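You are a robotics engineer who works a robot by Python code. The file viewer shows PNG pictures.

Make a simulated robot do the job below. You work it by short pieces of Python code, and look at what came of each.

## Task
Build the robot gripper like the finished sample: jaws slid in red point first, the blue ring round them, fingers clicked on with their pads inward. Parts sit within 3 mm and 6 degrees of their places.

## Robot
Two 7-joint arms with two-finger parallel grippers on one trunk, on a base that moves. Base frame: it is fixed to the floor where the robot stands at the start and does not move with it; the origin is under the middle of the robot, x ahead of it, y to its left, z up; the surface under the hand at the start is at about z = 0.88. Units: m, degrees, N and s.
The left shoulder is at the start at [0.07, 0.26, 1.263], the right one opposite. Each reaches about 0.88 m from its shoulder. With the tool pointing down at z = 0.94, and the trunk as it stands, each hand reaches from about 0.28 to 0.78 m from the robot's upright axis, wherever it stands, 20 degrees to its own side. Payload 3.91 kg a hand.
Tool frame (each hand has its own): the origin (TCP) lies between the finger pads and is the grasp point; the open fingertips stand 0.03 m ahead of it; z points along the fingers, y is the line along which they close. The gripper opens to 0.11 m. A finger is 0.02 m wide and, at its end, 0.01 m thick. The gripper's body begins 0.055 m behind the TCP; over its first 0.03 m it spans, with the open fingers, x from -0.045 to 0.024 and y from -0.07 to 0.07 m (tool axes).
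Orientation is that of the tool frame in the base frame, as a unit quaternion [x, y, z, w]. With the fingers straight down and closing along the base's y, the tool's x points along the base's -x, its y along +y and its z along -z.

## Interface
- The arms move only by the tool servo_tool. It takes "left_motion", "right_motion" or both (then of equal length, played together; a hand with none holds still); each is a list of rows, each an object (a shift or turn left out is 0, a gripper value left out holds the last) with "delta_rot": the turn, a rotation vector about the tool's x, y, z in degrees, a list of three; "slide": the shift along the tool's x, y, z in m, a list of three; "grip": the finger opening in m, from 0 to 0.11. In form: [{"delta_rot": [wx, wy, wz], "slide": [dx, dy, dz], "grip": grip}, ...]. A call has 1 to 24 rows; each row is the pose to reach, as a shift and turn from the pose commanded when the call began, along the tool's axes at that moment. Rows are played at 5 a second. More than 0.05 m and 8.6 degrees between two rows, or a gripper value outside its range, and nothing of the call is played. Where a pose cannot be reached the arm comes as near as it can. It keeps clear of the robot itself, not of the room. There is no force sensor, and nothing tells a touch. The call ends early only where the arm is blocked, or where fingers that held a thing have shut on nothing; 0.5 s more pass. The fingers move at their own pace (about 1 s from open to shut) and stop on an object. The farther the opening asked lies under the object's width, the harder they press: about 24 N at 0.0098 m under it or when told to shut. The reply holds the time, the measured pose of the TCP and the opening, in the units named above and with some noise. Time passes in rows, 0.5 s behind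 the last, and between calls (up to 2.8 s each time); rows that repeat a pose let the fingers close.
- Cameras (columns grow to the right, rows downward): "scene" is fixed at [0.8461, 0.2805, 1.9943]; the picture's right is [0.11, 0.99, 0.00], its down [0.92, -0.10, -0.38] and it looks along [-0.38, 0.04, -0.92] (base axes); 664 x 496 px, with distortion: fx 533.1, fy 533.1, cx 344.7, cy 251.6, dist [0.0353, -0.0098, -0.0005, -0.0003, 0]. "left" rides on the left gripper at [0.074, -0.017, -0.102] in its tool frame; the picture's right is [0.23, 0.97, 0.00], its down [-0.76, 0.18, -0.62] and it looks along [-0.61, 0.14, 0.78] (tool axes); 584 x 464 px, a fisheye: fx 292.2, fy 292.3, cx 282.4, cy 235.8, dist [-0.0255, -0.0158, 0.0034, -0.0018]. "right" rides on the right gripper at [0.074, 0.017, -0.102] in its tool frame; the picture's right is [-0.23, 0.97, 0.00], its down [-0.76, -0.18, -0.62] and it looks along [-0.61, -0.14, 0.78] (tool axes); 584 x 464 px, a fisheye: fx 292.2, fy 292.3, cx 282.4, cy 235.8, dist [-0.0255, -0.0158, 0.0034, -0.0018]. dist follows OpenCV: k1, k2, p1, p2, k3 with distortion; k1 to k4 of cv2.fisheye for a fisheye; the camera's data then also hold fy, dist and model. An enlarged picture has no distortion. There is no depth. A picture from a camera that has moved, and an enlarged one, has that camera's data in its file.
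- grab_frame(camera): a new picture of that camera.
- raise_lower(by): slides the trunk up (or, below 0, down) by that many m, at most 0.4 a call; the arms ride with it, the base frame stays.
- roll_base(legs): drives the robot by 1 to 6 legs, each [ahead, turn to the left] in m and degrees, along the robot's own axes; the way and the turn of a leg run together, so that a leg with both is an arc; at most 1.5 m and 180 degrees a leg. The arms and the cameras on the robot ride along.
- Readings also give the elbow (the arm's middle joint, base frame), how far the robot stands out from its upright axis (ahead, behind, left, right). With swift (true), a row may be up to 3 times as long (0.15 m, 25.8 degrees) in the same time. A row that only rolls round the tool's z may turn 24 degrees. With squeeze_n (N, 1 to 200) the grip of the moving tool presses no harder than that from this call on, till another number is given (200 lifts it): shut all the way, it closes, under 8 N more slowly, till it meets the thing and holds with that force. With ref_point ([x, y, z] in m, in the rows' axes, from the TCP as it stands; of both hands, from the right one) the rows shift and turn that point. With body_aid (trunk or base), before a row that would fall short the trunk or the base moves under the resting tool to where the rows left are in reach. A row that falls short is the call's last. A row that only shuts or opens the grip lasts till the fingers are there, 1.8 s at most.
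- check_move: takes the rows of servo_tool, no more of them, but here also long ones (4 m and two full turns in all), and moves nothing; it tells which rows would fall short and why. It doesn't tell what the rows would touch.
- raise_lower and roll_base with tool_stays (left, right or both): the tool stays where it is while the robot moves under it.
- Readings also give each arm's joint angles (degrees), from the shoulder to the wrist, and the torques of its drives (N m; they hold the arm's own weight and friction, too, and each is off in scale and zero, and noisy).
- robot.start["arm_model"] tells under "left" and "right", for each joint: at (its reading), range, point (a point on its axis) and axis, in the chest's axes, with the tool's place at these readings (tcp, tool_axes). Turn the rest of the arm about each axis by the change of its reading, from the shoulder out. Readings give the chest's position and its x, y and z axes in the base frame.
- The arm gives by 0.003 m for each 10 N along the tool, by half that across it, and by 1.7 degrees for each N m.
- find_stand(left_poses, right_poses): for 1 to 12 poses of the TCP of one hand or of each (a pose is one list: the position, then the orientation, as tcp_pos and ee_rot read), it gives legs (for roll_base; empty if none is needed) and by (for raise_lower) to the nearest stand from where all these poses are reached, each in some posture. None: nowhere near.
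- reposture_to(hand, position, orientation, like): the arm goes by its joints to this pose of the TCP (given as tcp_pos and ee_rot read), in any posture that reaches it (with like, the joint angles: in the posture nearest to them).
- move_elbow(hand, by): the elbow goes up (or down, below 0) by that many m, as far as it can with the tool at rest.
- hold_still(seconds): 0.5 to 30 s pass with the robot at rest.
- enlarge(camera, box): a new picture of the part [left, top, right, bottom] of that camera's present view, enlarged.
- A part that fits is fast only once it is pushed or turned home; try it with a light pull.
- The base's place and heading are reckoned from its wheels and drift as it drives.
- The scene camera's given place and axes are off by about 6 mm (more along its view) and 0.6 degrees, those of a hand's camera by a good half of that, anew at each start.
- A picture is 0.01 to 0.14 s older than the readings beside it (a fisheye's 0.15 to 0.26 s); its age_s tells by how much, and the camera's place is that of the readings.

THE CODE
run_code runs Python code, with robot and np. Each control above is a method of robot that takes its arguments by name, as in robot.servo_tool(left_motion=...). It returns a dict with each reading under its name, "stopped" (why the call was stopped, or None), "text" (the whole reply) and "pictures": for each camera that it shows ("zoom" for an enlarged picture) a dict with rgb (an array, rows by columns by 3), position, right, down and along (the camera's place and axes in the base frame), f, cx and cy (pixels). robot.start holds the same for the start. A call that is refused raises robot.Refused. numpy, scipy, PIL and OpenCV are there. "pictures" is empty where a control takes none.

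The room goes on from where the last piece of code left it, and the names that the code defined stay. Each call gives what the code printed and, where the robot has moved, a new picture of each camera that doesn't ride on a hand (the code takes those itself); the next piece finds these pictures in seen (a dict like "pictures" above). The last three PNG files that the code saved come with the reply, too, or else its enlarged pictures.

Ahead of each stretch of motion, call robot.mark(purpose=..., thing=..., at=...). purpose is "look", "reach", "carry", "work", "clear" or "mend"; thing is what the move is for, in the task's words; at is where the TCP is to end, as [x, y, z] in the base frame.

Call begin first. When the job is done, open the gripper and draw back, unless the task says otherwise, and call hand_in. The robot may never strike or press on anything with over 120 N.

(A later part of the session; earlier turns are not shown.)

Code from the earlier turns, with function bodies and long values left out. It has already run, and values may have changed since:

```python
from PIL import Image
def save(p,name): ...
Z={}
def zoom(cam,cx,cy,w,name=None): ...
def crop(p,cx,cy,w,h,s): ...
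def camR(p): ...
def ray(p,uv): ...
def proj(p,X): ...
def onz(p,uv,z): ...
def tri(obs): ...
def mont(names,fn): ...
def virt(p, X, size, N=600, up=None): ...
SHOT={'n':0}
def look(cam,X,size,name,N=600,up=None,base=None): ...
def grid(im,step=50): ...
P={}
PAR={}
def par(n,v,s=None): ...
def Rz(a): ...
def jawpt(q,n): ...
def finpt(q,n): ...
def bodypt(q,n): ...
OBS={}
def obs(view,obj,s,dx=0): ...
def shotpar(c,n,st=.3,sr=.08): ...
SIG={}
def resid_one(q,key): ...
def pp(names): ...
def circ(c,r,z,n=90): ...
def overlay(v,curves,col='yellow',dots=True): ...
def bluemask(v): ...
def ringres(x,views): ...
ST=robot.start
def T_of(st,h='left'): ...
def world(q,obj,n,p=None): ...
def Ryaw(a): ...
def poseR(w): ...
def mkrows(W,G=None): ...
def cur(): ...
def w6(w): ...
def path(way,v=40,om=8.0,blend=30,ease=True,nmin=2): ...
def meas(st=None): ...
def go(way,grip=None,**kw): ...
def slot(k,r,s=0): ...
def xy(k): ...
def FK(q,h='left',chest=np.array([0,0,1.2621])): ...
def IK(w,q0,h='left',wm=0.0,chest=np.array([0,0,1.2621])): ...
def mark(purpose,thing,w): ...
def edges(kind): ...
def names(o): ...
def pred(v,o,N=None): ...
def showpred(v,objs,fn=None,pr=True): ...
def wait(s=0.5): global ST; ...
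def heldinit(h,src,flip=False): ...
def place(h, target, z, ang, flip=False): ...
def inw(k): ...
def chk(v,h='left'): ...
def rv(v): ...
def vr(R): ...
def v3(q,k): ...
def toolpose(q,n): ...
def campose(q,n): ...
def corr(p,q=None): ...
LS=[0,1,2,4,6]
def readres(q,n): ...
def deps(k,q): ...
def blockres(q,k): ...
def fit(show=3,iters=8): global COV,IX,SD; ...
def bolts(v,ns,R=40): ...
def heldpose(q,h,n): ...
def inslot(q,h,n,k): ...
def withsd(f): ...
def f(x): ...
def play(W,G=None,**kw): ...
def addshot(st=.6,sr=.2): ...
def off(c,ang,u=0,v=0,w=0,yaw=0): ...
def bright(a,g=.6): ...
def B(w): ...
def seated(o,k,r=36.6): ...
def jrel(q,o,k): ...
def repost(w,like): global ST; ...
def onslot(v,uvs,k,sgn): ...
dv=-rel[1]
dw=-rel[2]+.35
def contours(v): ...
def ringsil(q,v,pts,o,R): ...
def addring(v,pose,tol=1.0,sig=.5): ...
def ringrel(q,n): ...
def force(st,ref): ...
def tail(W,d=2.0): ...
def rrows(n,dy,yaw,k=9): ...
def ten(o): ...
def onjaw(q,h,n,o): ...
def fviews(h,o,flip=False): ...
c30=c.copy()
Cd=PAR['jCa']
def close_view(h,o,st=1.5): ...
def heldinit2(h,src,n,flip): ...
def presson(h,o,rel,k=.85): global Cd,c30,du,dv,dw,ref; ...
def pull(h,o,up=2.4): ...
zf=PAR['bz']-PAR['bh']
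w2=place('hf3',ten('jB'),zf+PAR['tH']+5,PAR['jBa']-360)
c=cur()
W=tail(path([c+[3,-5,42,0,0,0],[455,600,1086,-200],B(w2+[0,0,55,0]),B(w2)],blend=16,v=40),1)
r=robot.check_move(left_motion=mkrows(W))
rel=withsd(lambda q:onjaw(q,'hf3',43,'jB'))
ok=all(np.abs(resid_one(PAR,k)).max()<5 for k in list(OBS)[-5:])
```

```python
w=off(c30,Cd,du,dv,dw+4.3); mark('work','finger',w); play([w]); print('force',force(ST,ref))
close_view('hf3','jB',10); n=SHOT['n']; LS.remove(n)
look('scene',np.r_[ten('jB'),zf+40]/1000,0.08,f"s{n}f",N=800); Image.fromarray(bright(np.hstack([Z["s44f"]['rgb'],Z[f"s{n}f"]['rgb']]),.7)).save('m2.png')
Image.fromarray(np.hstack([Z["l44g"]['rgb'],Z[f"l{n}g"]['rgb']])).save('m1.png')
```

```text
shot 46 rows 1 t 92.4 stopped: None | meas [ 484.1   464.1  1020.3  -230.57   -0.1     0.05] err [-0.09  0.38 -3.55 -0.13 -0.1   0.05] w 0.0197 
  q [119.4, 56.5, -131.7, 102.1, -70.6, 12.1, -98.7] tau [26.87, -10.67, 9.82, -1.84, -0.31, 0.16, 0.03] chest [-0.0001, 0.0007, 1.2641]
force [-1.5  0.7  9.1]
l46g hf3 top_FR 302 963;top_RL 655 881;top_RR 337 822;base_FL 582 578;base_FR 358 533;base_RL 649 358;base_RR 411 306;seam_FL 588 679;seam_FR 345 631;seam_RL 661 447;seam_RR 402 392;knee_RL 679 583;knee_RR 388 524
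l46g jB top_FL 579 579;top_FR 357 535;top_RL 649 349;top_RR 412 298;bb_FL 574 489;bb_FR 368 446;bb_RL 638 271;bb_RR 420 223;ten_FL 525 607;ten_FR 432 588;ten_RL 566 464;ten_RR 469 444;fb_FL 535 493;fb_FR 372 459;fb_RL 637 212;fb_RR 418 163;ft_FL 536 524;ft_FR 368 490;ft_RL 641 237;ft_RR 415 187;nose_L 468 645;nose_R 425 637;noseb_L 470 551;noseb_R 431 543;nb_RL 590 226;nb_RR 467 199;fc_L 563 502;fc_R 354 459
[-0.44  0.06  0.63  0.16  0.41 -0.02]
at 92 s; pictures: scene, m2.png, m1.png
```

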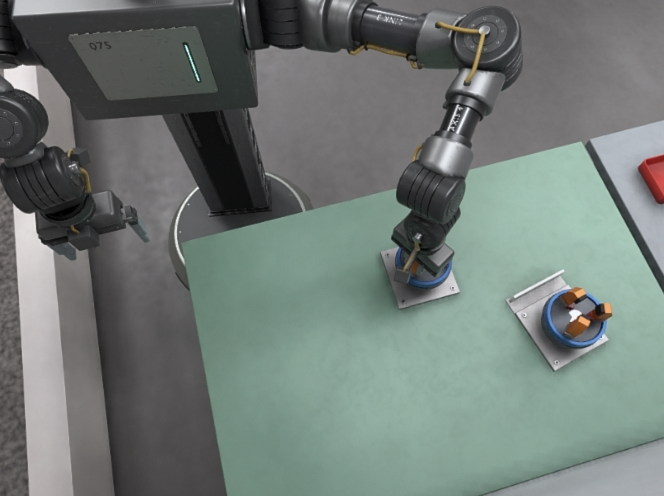

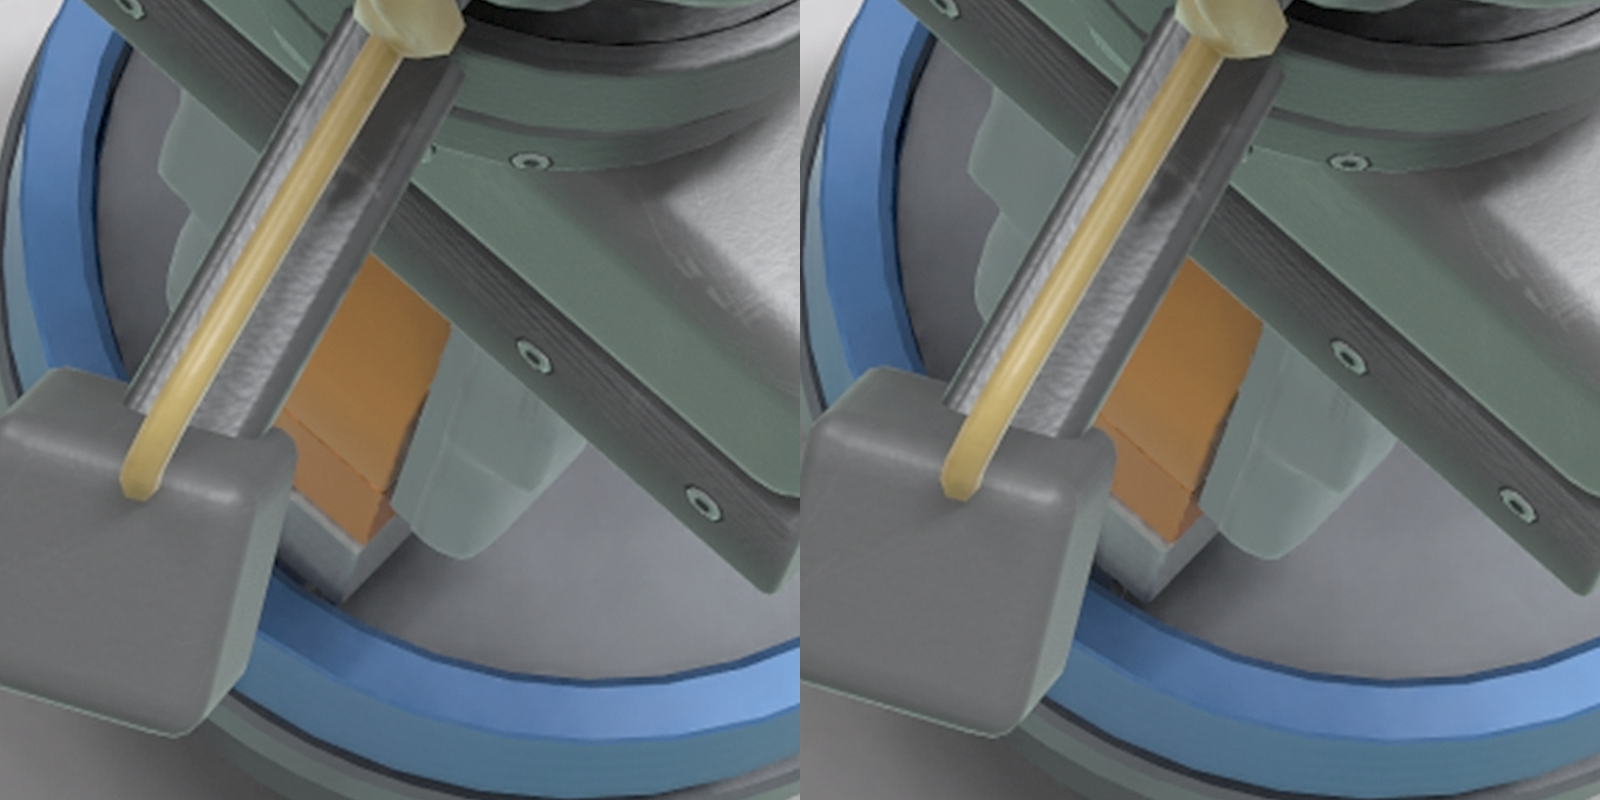

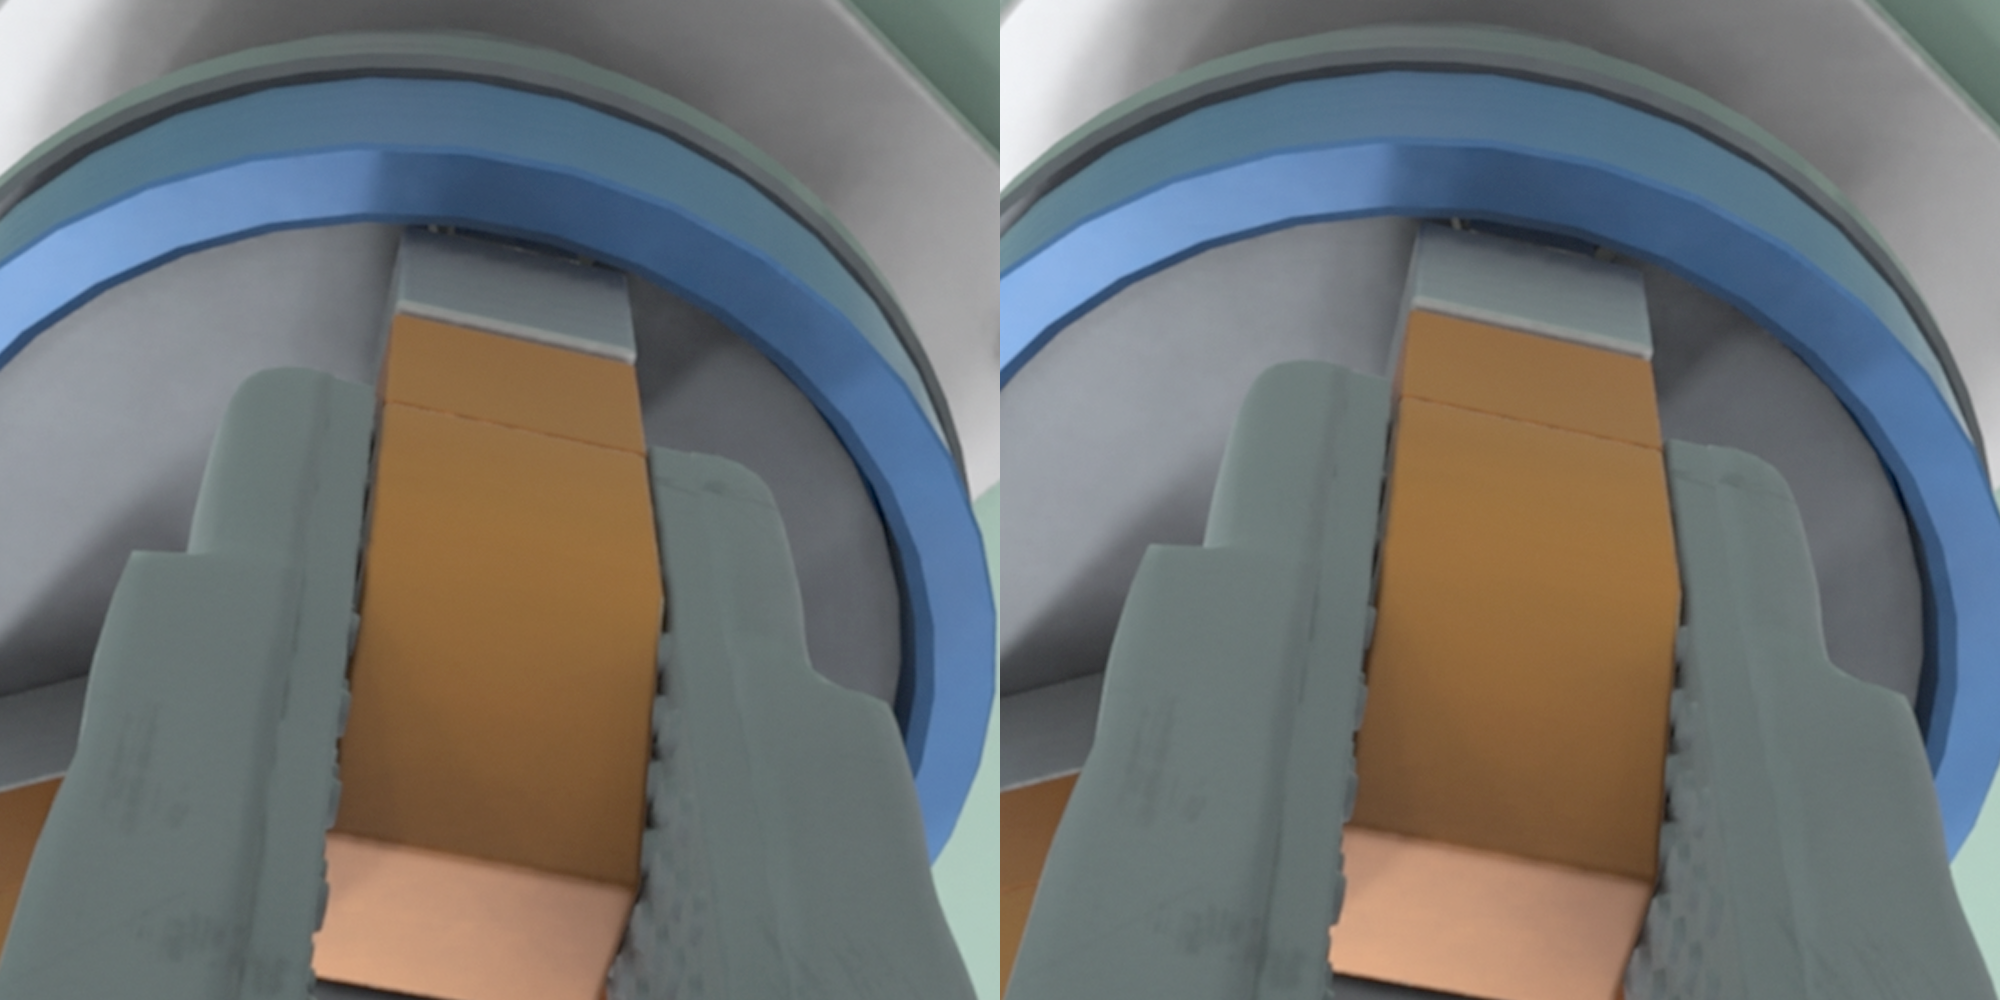

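```python
c=off(c30,Cd,du,dv,dw+.7)
W=path([c+[0,0,75,0,0,0],[410,420,1150,c[3]]],blend=20,v=40)
r=robot.check_move(left_motion=mkrows(W)); print(r['text'])
if 'every row' in r['text']:
    mark('clear','finger',W[-1]); play([c,c]+W,[None,48]+[48 if w[2]<1080 else 80 for w in W])
    n=addshot(); X=np.r_[slot('C',0),zf+40]/1000
    look('scene',X,0.14,'sEnd',N=1100); look('left',X,0.16,'lEnd',N=900); look('scene',P['sample']+[0,0,.005],0.17,'sS',N=900)
    for k in 'ABC':
        p=slot(k,36.35); par('f'+k+'x',p[0],3);par('f'+k+'y',p[1],3);par('f'+k+'a',inw(k),3);par('f'+k+'z',zf+PAR['jH'],1)
        p=slot(k,36.9); par('jE'+k+'x',p[0],3);par('jE'+k+'y',p[1],3);par('jE'+k+'a',inw(k),3);par('jE'+k+'z',zf,1)
    b=slot('A',0)
    C=[circ(b,57.7,z,90) for z in (zf,zf+17.3)]+[[world(PAR,'f'+k,'top_'+x) for x in ('FL','FR','RL','RR')]+[world(PAR,'jE'+k,x) for x in ('nose_L','nose_R')] for k in 'ABC']
    Image.fromarray(overlay('sEnd',C)).save('m1.png'); mont(['lEnd','sS'],'m2.png')
```

```text
every row is in reach
shot 47 rows 9 t 95.2 stopped: None | meas [ 409.9   420.8  1150.5  -230.57   -0.21    0.1 ] err [-0.1   0.8   0.5  -0.13 -0.21  0.1 ] w 0.0795 
  q [144.5, 57.3, -133.3, 121.7, -80.6, 25.4, -84.7] tau [16.68, -16.51, 7.25, -3.03, 0.1, 0.27, 0.05] chest [-0.0009, 0.0005, 1.2643]
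at 95 s; pictures: scene, m1.png, m2.png
```

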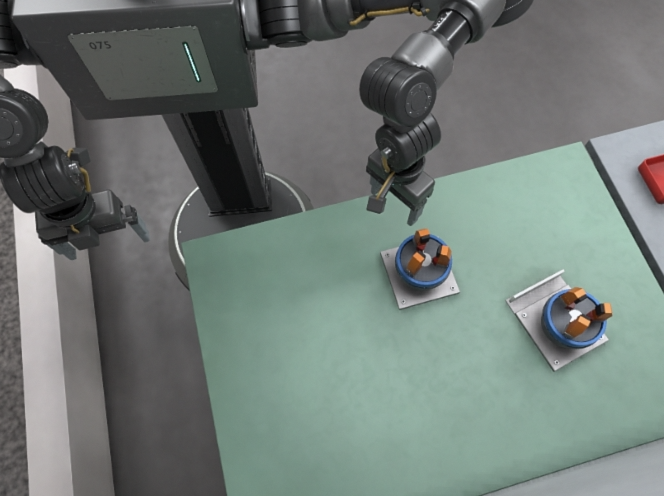

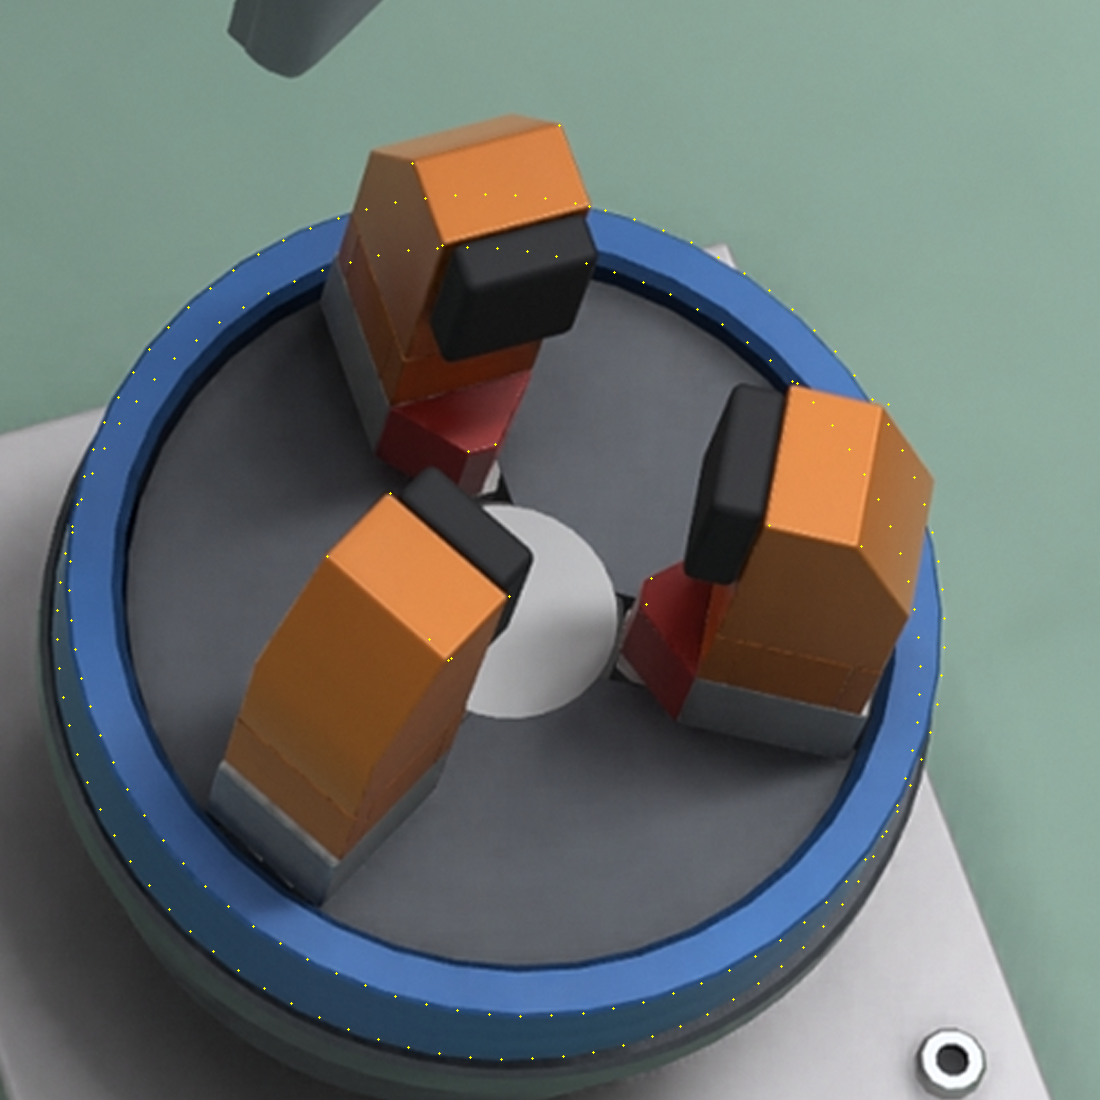

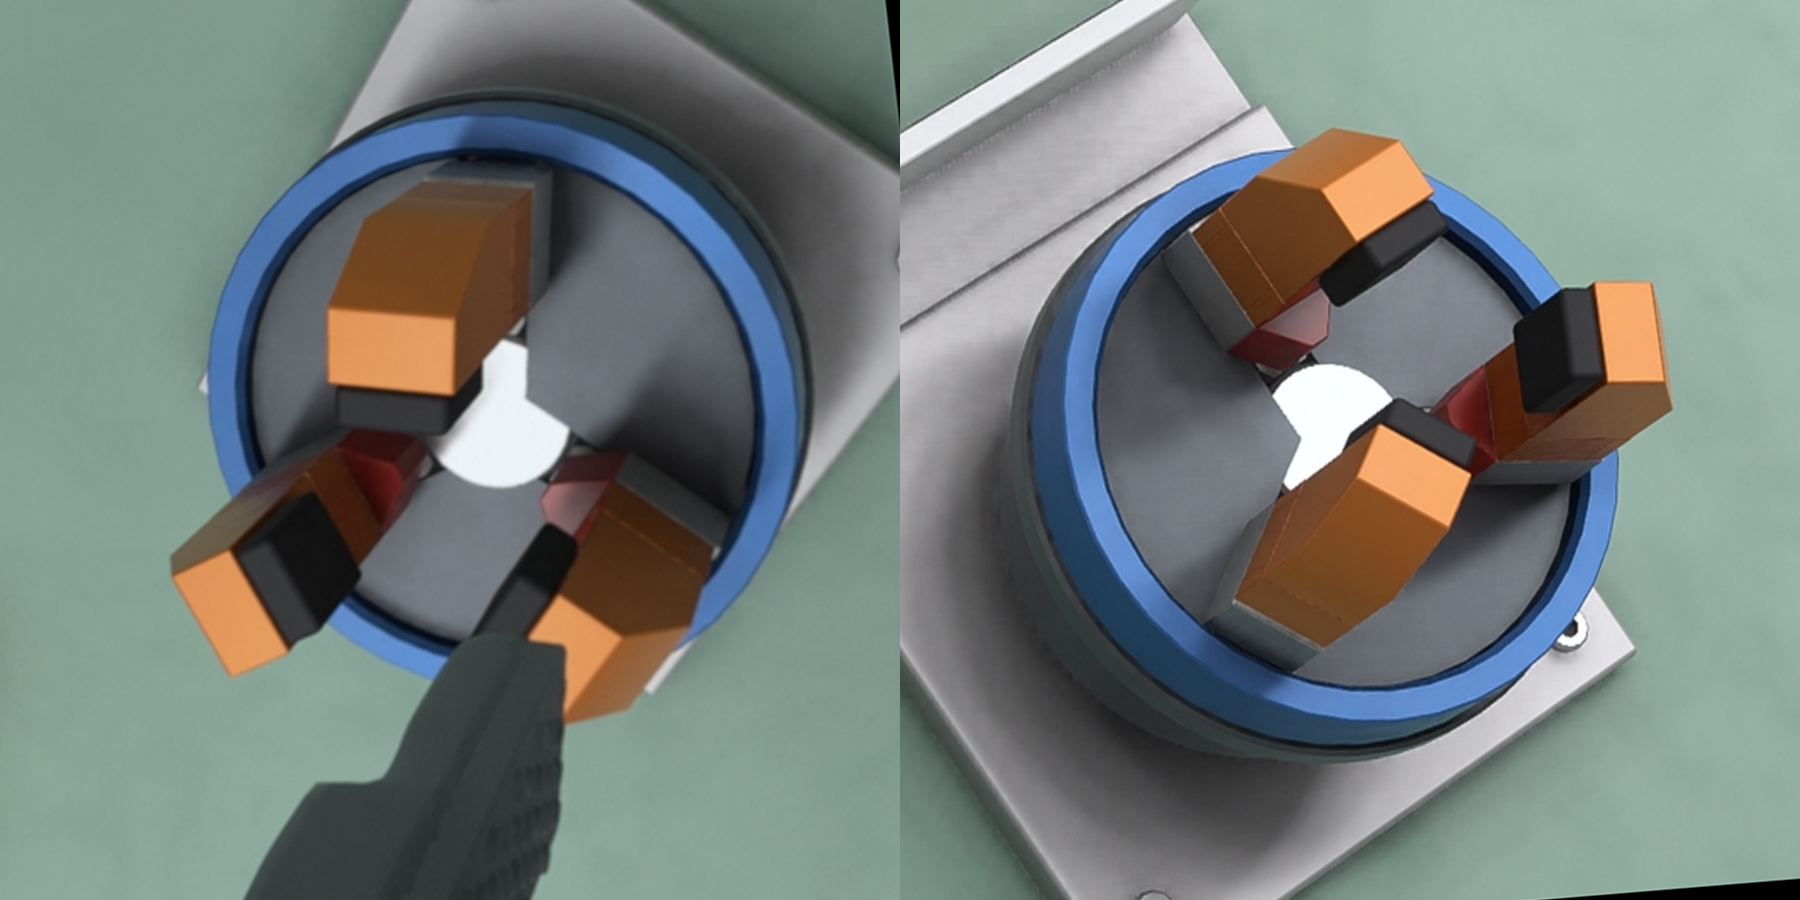

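Request:
hand_in()

```text
Handed in.
```

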